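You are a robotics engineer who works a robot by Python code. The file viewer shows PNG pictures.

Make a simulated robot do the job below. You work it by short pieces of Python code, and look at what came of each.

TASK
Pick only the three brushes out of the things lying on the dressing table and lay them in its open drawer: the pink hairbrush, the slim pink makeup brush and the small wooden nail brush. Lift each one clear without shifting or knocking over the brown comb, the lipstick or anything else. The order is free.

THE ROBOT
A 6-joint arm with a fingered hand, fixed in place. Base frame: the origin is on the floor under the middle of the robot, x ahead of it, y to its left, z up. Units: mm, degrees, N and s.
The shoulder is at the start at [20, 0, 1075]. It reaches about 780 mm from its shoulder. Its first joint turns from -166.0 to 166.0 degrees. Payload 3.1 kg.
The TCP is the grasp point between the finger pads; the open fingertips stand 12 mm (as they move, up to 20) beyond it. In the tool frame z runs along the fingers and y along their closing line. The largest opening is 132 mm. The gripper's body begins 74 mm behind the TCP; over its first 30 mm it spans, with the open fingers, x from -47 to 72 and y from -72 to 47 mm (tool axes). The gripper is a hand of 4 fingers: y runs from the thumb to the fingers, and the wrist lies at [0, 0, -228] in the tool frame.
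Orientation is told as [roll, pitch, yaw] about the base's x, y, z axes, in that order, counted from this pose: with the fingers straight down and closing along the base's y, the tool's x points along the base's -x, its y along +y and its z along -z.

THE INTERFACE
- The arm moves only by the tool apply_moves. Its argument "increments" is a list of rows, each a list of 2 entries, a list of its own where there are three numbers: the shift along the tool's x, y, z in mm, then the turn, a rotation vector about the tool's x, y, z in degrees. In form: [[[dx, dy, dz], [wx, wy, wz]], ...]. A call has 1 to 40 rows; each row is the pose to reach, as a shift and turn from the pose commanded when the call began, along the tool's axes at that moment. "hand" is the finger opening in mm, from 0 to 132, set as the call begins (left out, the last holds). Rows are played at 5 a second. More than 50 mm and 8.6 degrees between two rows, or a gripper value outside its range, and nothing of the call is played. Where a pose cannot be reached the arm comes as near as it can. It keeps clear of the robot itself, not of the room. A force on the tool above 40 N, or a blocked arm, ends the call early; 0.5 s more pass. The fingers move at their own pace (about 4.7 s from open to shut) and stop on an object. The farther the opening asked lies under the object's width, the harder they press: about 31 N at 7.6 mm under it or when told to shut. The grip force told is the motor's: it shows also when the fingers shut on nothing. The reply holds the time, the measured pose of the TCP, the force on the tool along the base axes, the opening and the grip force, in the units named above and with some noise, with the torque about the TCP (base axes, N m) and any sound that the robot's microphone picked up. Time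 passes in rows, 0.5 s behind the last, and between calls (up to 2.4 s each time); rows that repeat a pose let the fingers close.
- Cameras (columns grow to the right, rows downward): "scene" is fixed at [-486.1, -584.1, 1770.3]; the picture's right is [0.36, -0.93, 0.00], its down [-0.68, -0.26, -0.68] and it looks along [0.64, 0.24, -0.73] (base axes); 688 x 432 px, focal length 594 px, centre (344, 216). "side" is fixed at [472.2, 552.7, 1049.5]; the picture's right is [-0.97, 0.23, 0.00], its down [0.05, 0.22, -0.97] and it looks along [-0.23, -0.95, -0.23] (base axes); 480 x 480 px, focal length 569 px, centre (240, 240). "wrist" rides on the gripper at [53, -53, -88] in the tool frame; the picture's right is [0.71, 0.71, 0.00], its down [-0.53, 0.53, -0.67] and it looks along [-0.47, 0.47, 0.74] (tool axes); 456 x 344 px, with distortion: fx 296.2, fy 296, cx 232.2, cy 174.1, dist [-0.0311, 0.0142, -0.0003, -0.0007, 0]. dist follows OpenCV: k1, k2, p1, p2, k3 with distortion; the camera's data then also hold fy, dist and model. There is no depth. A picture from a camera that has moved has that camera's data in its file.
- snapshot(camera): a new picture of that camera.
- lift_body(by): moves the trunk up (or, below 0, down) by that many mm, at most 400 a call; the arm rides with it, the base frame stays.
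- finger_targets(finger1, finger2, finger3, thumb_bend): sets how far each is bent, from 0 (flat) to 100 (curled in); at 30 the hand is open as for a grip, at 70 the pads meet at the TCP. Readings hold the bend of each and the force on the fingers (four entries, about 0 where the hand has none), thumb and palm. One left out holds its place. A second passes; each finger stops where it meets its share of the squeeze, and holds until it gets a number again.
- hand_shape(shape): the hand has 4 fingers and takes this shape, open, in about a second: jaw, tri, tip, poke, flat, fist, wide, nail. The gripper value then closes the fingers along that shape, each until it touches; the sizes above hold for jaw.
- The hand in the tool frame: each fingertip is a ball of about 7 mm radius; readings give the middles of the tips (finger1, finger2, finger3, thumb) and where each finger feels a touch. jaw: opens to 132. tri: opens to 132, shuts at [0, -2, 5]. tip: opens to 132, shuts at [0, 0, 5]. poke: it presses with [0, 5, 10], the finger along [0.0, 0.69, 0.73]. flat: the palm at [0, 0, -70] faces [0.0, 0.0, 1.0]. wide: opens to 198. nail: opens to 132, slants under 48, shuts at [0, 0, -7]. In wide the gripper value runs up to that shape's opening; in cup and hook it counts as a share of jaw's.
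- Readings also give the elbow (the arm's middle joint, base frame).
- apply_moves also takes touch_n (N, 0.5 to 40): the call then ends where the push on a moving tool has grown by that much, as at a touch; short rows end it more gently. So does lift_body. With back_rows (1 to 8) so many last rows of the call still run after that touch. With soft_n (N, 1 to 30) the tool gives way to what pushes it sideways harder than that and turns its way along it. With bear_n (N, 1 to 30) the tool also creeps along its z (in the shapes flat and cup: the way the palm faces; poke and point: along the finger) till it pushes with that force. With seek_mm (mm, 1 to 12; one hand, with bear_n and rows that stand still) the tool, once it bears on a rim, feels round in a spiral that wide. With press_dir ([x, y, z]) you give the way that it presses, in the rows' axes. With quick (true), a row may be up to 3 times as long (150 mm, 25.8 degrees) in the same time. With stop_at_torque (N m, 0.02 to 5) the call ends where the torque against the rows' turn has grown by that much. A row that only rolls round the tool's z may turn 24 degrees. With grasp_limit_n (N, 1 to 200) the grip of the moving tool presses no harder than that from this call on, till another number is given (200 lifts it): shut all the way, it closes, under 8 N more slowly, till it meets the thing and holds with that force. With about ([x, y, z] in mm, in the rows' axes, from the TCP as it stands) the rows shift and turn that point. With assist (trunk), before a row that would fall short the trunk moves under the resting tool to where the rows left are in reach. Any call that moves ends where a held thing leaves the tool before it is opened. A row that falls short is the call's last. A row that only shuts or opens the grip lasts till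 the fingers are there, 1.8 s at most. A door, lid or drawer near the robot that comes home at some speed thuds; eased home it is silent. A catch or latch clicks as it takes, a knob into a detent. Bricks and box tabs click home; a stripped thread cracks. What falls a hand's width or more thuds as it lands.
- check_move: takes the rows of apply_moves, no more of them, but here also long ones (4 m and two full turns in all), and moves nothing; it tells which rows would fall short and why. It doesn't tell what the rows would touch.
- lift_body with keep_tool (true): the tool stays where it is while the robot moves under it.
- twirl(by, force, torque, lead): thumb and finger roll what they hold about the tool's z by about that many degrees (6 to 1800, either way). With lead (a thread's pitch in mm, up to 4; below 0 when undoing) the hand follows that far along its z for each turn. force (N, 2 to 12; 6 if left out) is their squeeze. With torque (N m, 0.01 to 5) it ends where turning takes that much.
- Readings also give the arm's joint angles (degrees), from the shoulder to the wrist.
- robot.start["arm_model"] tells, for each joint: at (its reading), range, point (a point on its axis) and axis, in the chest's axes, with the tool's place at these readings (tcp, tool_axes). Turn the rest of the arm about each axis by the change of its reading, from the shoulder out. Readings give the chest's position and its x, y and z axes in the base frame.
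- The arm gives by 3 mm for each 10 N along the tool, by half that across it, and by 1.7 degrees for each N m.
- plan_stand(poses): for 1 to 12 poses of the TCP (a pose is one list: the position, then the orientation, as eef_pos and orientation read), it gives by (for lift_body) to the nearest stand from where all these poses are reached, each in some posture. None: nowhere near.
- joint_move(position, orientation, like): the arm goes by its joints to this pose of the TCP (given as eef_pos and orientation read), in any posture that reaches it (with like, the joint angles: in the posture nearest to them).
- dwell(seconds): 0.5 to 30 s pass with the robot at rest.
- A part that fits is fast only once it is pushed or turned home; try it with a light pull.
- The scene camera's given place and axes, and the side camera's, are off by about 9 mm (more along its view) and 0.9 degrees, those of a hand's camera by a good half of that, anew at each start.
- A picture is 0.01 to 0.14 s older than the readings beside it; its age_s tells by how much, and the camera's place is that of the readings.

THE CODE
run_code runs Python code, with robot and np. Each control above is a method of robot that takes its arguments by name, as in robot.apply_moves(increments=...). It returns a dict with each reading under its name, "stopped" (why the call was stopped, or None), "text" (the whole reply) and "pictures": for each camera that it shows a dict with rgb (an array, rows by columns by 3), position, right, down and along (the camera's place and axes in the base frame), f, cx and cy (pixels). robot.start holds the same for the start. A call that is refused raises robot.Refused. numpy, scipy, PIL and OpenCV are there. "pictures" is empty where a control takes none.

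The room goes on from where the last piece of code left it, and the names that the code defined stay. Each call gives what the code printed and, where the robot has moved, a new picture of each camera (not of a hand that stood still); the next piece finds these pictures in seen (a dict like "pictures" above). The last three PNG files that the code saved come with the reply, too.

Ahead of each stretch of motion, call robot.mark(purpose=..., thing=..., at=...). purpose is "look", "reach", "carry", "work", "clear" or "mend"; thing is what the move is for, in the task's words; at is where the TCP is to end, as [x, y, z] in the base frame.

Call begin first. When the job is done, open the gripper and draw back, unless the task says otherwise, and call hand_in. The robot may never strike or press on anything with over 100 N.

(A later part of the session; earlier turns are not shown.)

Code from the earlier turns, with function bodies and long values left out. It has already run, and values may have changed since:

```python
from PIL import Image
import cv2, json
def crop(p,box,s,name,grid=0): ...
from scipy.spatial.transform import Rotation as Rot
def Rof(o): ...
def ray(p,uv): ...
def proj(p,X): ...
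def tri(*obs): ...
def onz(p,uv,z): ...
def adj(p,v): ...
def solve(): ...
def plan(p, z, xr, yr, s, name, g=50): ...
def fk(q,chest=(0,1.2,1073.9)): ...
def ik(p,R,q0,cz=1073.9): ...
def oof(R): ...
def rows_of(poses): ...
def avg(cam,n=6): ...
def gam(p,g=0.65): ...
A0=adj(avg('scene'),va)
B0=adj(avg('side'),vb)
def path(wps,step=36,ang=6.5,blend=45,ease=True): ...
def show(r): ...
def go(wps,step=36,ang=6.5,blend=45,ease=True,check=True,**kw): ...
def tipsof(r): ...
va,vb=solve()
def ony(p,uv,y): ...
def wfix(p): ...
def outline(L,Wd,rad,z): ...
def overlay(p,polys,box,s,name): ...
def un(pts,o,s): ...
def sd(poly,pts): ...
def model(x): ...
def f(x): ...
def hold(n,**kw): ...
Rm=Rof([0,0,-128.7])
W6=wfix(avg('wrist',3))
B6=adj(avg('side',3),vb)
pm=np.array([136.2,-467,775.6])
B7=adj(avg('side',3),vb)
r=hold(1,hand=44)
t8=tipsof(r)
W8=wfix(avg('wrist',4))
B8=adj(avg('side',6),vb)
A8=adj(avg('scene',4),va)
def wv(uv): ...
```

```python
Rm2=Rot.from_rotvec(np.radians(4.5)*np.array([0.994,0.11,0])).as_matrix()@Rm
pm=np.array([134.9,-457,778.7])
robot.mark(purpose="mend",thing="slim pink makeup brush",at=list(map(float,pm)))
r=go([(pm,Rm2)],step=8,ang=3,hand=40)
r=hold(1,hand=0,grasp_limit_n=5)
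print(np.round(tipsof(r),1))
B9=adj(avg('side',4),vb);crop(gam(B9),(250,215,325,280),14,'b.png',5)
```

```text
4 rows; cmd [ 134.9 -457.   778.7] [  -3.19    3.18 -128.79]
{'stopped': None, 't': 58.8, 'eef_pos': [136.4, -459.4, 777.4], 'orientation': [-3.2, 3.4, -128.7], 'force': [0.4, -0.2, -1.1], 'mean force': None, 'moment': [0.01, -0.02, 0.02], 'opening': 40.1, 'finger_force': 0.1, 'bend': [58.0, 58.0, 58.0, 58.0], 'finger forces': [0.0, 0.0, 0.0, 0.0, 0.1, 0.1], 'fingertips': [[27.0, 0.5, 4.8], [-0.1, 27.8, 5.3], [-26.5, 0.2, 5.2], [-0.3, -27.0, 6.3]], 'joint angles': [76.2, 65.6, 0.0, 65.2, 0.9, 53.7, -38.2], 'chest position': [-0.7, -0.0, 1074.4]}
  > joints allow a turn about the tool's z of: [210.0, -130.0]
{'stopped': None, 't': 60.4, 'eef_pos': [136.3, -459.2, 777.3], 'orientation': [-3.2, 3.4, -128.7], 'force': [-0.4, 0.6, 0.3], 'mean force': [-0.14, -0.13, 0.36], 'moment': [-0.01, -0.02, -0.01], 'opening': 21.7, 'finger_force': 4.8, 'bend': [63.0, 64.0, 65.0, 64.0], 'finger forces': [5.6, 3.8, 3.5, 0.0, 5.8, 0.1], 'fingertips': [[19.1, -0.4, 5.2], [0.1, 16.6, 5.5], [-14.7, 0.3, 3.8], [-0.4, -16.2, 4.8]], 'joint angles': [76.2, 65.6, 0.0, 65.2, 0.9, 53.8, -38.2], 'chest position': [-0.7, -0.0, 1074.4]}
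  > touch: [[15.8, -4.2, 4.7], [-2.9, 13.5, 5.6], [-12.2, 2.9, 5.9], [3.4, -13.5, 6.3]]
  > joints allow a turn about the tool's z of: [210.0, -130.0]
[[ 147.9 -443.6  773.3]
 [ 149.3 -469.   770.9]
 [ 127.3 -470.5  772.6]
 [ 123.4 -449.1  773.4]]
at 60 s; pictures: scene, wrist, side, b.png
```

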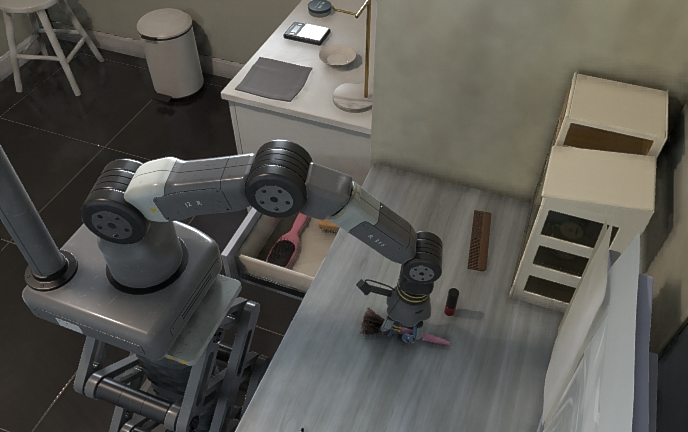

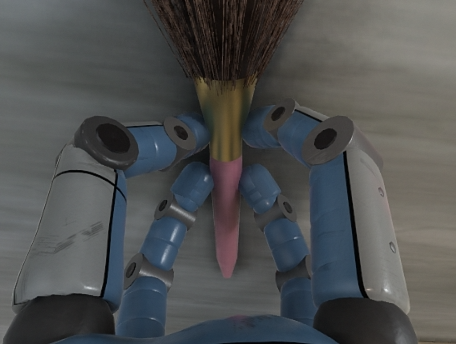

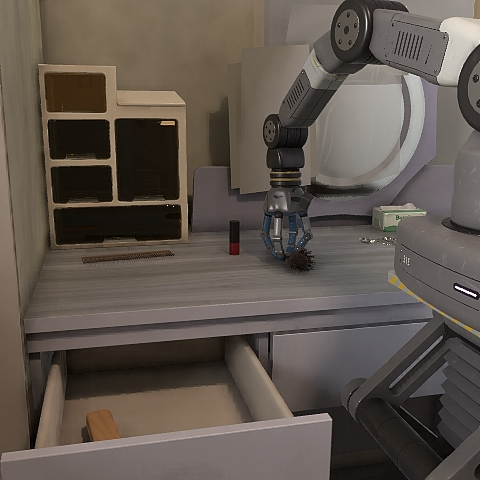

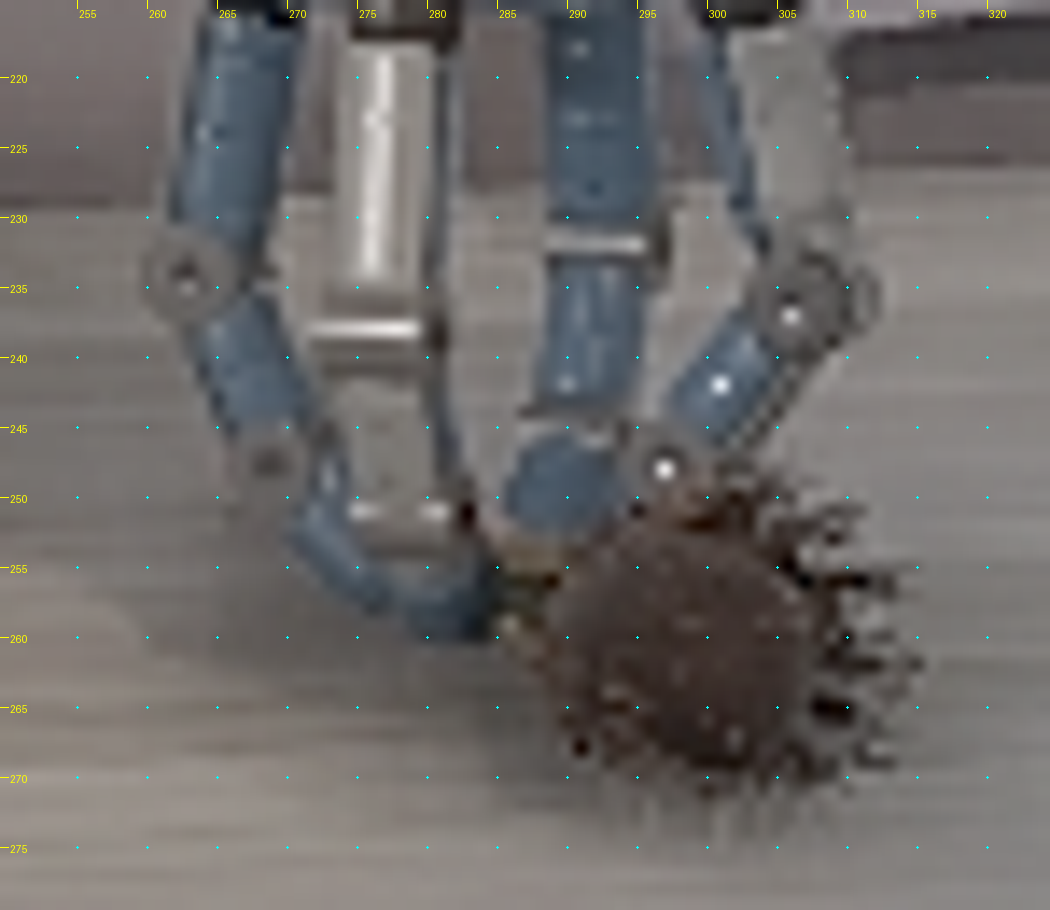

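```python
robot.mark(purpose="carry",thing="slim pink makeup brush",at=[366,-180,602])
r=go([(pm+[0,0,80],Rm2)],step=14)
B9=adj(avg('side',4),vb);crop(gam(B9),(220,160,340,290),7,'b.png',10)
```

```text
8 rows; cmd [ 134.9 -457.   858.7] [  -3.19    3.18 -128.79]
{'stopped': None, 't': 62.5, 'eef_pos': [134.5, -459.0, 857.6], 'orientation': [-3.2, 3.4, -128.7], 'force': [-0.6, -0.2, 0.1], 'mean force': None, 'moment': [-0.02, 0.02, -0.02], 'opening': 21.0, 'finger_force': 4.7, 'bend': [63.0, 64.0, 65.0, 64.0], 'finger forces': [5.0, 4.2, 3.6, 0.0, 5.2, 0.1], 'fingertips': [[19.1, -0.4, 5.2], [0.1, 16.6, 5.5], [-14.7, 0.3, 3.8], [-0.4, -17.9, 5.1]], 'joint angles': [76.3, 55.4, 0.0, 67.4, 0.8, 61.9, -38.1], 'chest position': [-0.7, -0.0, 1074.4]}
  > touch: [[16.1, -4.2, 5.9], [-2.9, 14.1, 4.7], [-12.4, 3.4, 5.1], [3.7, -14.0, 7.5]]
  > joints allow a turn about the tool's z of: [210.0, -130.0]
at 62 s; pictures: scene, wrist, side, b.png
```

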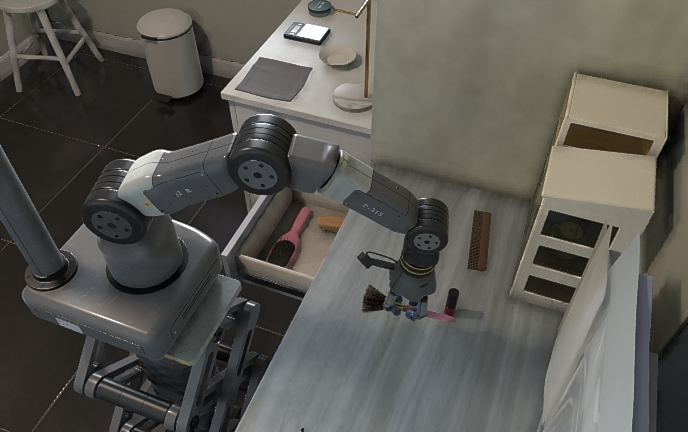

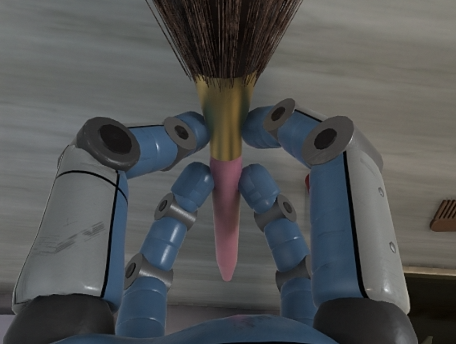

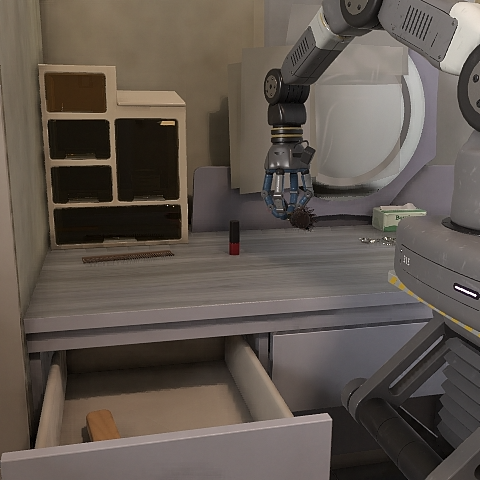

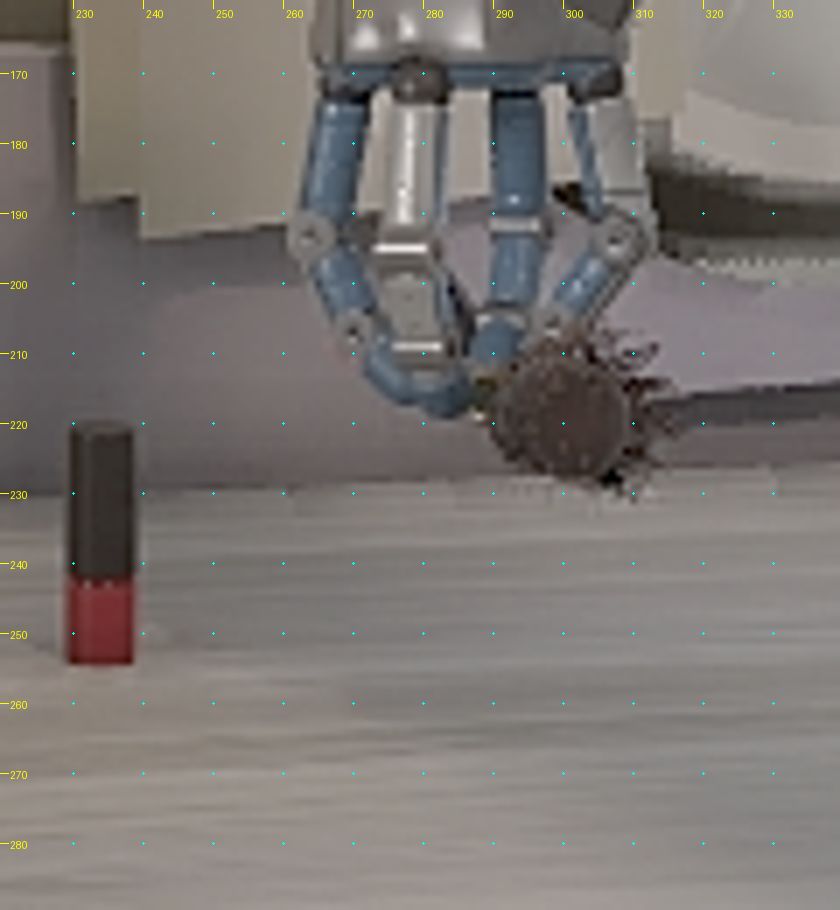

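```python
Rz=lambda a:Rot.from_euler('z',a,degrees=True).as_matrix()
Re=Rz(70.7)@Rm2;pe=np.array([366,-180,602.])
r=go([([310,-235,860],Rz(55)@Rm2),(pe+[0,6,215],Re),(pe+[0,0,13],Re)],step=28,ang=6)
if r and not r['stopped']:
    r=go([(pe+[0,0,-2],Re)],step=3,ease=False,touch_n=1.2)
    print(np.round(tipsof(r),1))
```

```text
23 rows; cmd [ 366. -180.  615.] [ -3.19   3.18 -58.09]
{'stopped': None, 't': 67.6, 'eef_pos': [366.8, -180.0, 614.6], 'orientation': [-2.7, 3.4, -58.2], 'force': [-0.8, -1.1, -0.6], 'mean force': None, 'moment': [0.0, -0.03, -0.01], 'opening': 20.6, 'finger_force': 4.8, 'bend': [63.0, 64.0, 65.0, 64.0], 'finger forces': [5.4, 3.7, 3.2, 0.0, 5.9, 0.0], 'fingertips': [[19.1, -0.4, 5.2], [-0.2, 16.9, 3.5], [-15.4, -0.3, 5.2], [0.1, -15.4, 4.9]], 'joint angles': [27.1, 81.5, 0.0, 77.0, -1.4, 25.9, -57.8], 'chest position': [1.3, 1.0, 1074.3]}
  > touch: [[15.9, -4.3, 5.6], [-2.9, 13.8, 4.9], [-12.0, 2.5, 5.0], [3.3, -14.6, 6.3]]
  > joints allow a turn about the tool's z of: [230.0, -110.0]
5 rows; cmd [ 365.5 -180.6  603.7] [ -2.7   3.4 -58.2]
{'stopped': "stopped in row 5: the force on the tool changed by as much as was asked; the commanded pose now lies on the row's line, as far along as the tool got", 't': 69.3, 'eef_pos': [365.5, -180.6, 603.7], 'orientation': [-2.7, 3.4, -58.2], 'force': [0.6, 1.0, 2.2], 'mean force': None, 'moment': [-0.02, 0.03, -0.04], 'opening': 20.6, 'finger_force': 5.1, 'bend': [63.0, 64.0, 65.0, 64.0], 'finger forces': [6.5, 3.6, 3.2, 0.1, 6.3, 0.0], 'fingertips': [[19.1, -0.4, 5.2], [-0.7, 17.3, 5.3], [-15.4, -0.3, 5.2], [0.1, -15.4, 4.9]], 'joint angles': [27.2, 83.8, 0.0, 74.6, -1.4, 25.9, -57.8], 'chest position': [1.2, 1.1, 1074.3]}
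  > touch: [[15.7, -2.8, 5.8], [-3.5, 13.7, 5.9], [-11.7, 3.3, 6.4], [3.1, -14.3, 6.4]]
  > joints allow a turn about the tool's z of: [230.0, -110.0]
  > stopped in row 5: the force on the tool changed by as much as was asked; the commanded pose now lies on the row's line, as far along as the tool got
[[ 354.7 -164.5  599.7]
 [ 380.2 -171.9  597.6]
 [ 373.  -193.7  597.6]
 [ 352.  -188.5  599.5]]
at 69 s; pictures: scene, wrist, side
```

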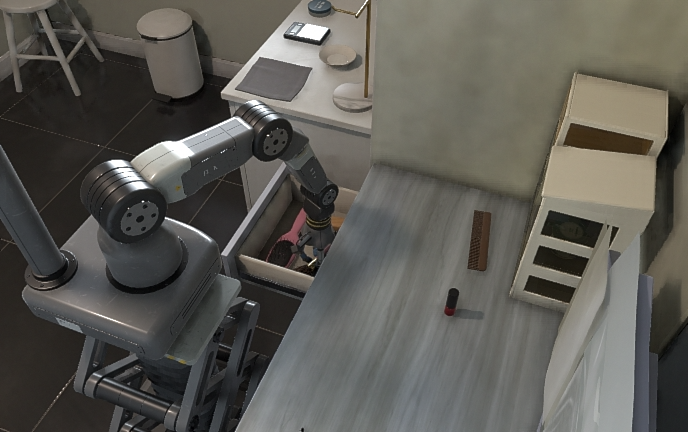

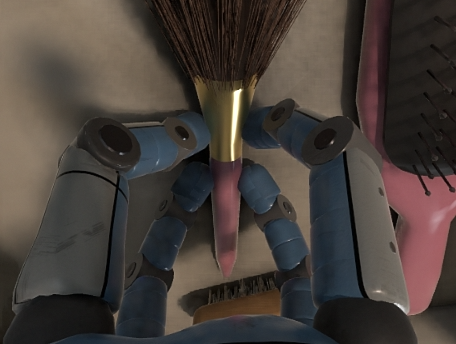

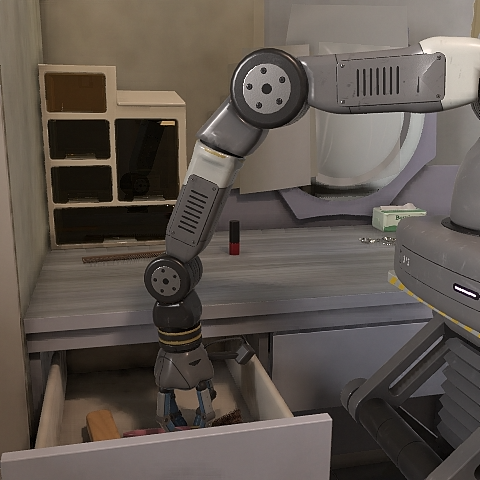

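```python
robot.mark(purpose="clear",thing="slim pink makeup brush",at=[370,-150,930])
r=hold(1,hand=48)
r=go([([366,-177,690],Re),([370,-150,930],Rof([0,0,-58]))],hand=60)
AF=adj(avg('scene',4),va);BF=adj(avg('side',4),vb)
crop(gam(AF),(215,150,385,310),6,'a.png')
crop(gam(BF),(20,330,340,480),4,'b.png')
Image.fromarray(np.vstack([np.hstack([A0['rgb'][140:432,210:688],AF['rgb'][140:432,210:688]]),np.hstack([B0['rgb'][180:480,:478],BF['rgb'][180:480,:478]])])).save('c.png')
for n,(x0,y0,x1,y1) in {'comb':(462,205,496,275),'lipstick':(440,284,462,319),'drawer front':(218,235,245,275)}.items():
    T=A0['rgb'][y0:y1,x0:x1];m=cv2.matchTemplate(AF['rgb'][y0-8:y1+8,x0-8:x1+8],T,cv2.TM_CCOEFF_NORMED)
    print(n,'shift px',np.array(cv2.minMaxLoc(m)[3])-8,round(m.max(),2))
```

```text
{'stopped': None, 't': 70.4, 'eef_pos': [365.4, -180.6, 603.2], 'orientation': [-2.7, 3.4, -58.2], 'force': [-0.1, 0.2, 0.5], 'mean force': [0.14, -0.04, 0.57], 'moment': [-0.02, 0.02, -0.01], 'opening': 49.1, 'finger_force': 0.1, 'bend': [55.0, 55.0, 56.0, 55.0], 'finger forces': [0.1, 0.0, 0.1, 0.0, 0.0, 0.0], 'fingertips': [[31.7, -0.2, 4.9], [-0.6, 31.0, 5.8], [-30.6, 0.9, 4.7], [-0.1, -32.1, 5.3]], 'joint angles': [27.2, 83.9, 0.0, 74.6, -1.4, 25.8, -57.8], 'chest position': [1.3, 1.0, 1074.3]}
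  > joints allow a turn about the tool's z of: [230.0, -110.0]
12 rows; cmd [ 370. -150.  930.] [  0.   0. -58.]
{'stopped': None, 't': 74.0, 'eef_pos': [371.3, -149.9, 927.8], 'orientation': [-0.2, 0.1, -57.9], 'force': [0.9, -0.1, 0.3], 'mean force': None, 'moment': [-0.02, 0.0, 0.02], 'opening': 60.0, 'finger_force': 0.1, 'bend': [52.0, 52.0, 52.0, 52.0], 'finger forces': [0.1, 0.0, 0.0, 0.1, 0.0, 0.1], 'fingertips': [[36.8, -0.8, 5.3], [0.1, 38.1, 4.9], [-36.9, 0.4, 5.3], [0.2, -37.4, 4.8]], 'joint angles': [23.2, 26.5, 0.0, 103.3, -0.1, 50.2, -55.3], 'chest position': [1.0, 1.2, 1074.3]}
  > joints allow a turn about the tool's z of: [220.0, -110.0]
comb shift px [0 0] 0.99
lipstick shift px [0 0] 0.99
drawer front shift px [0 0] 1.0
at 74 s; pictures: scene, wrist, side, a.png, b.png, c.png
```

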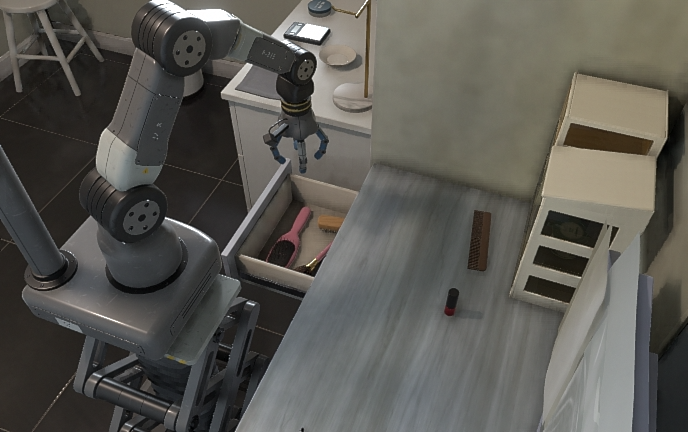

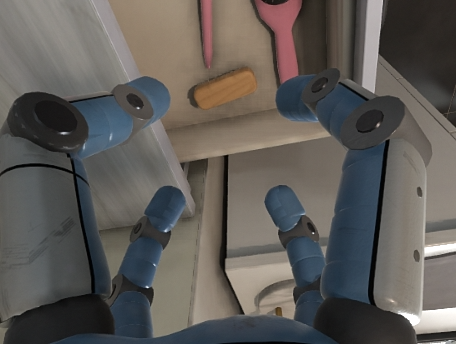

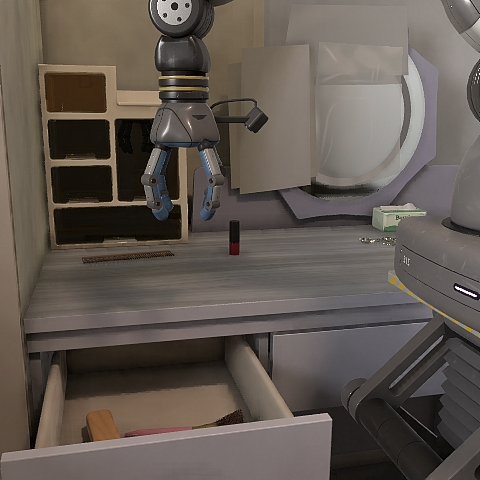

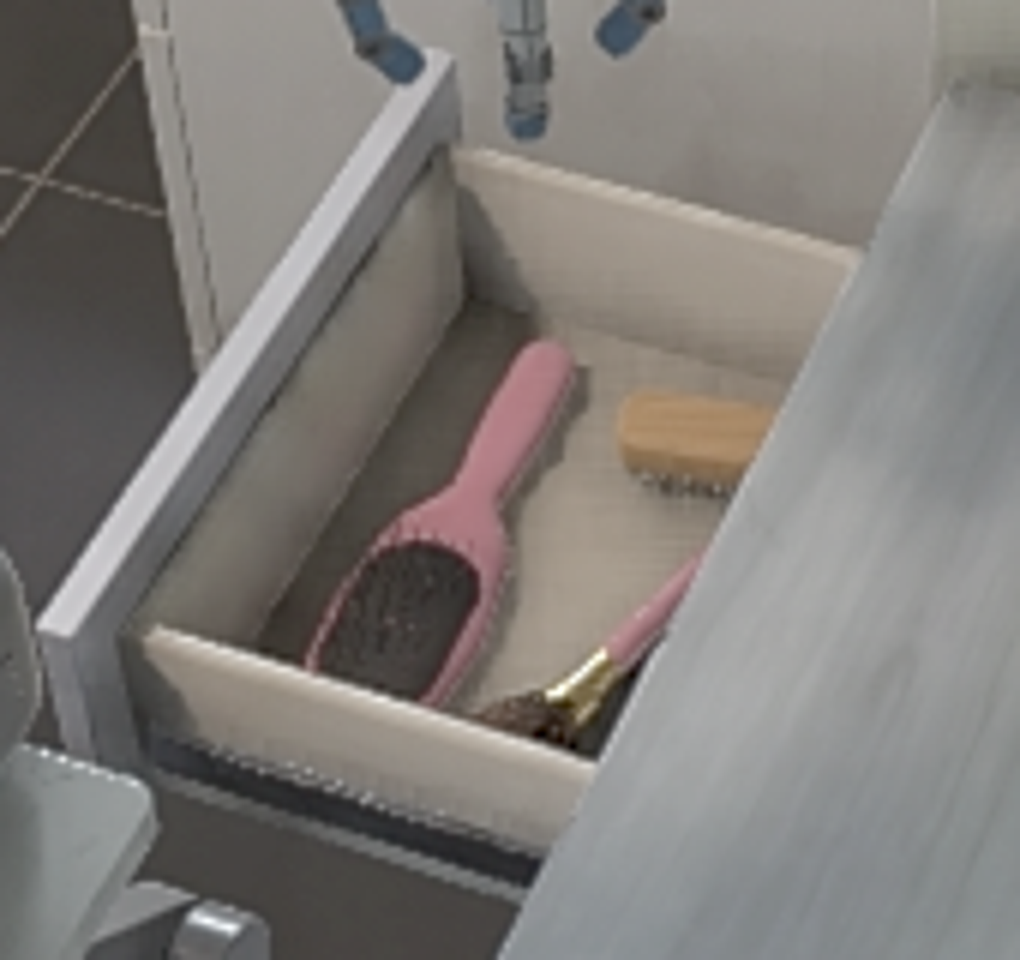

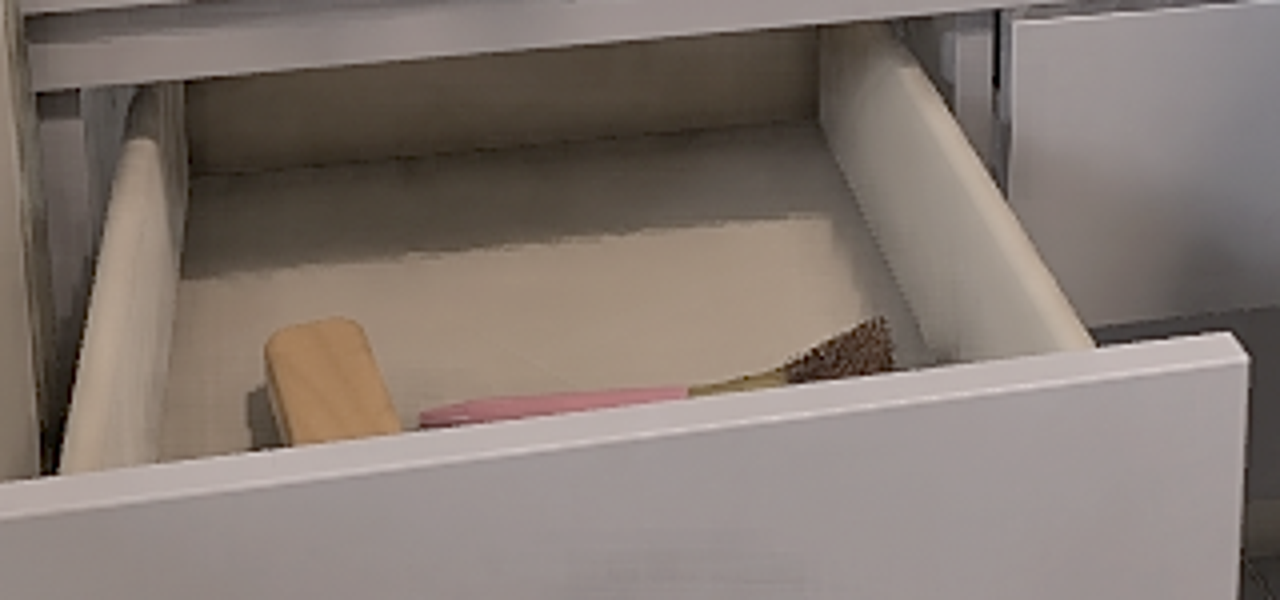

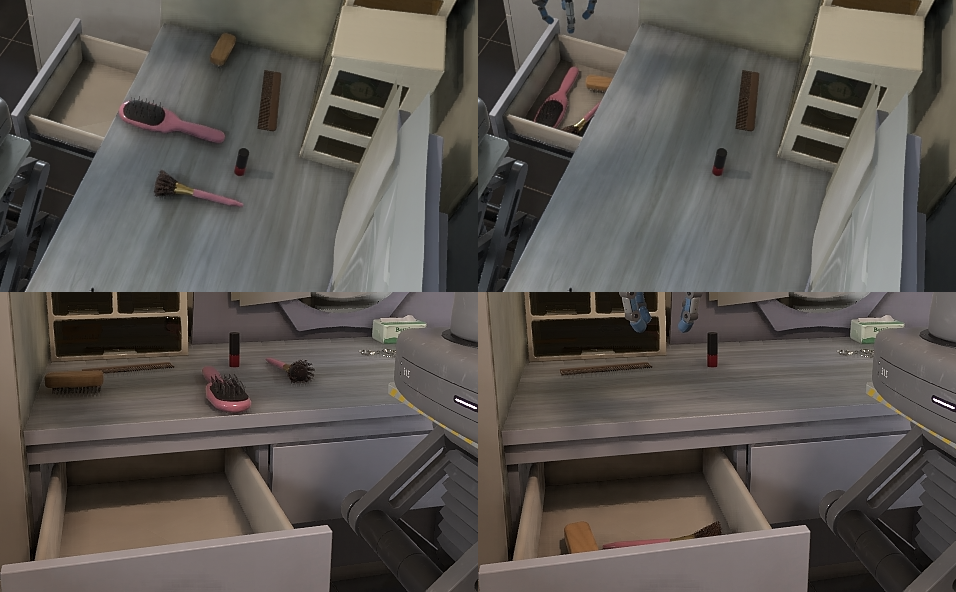

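Request:
hand_in()

```text
Handed in.
```

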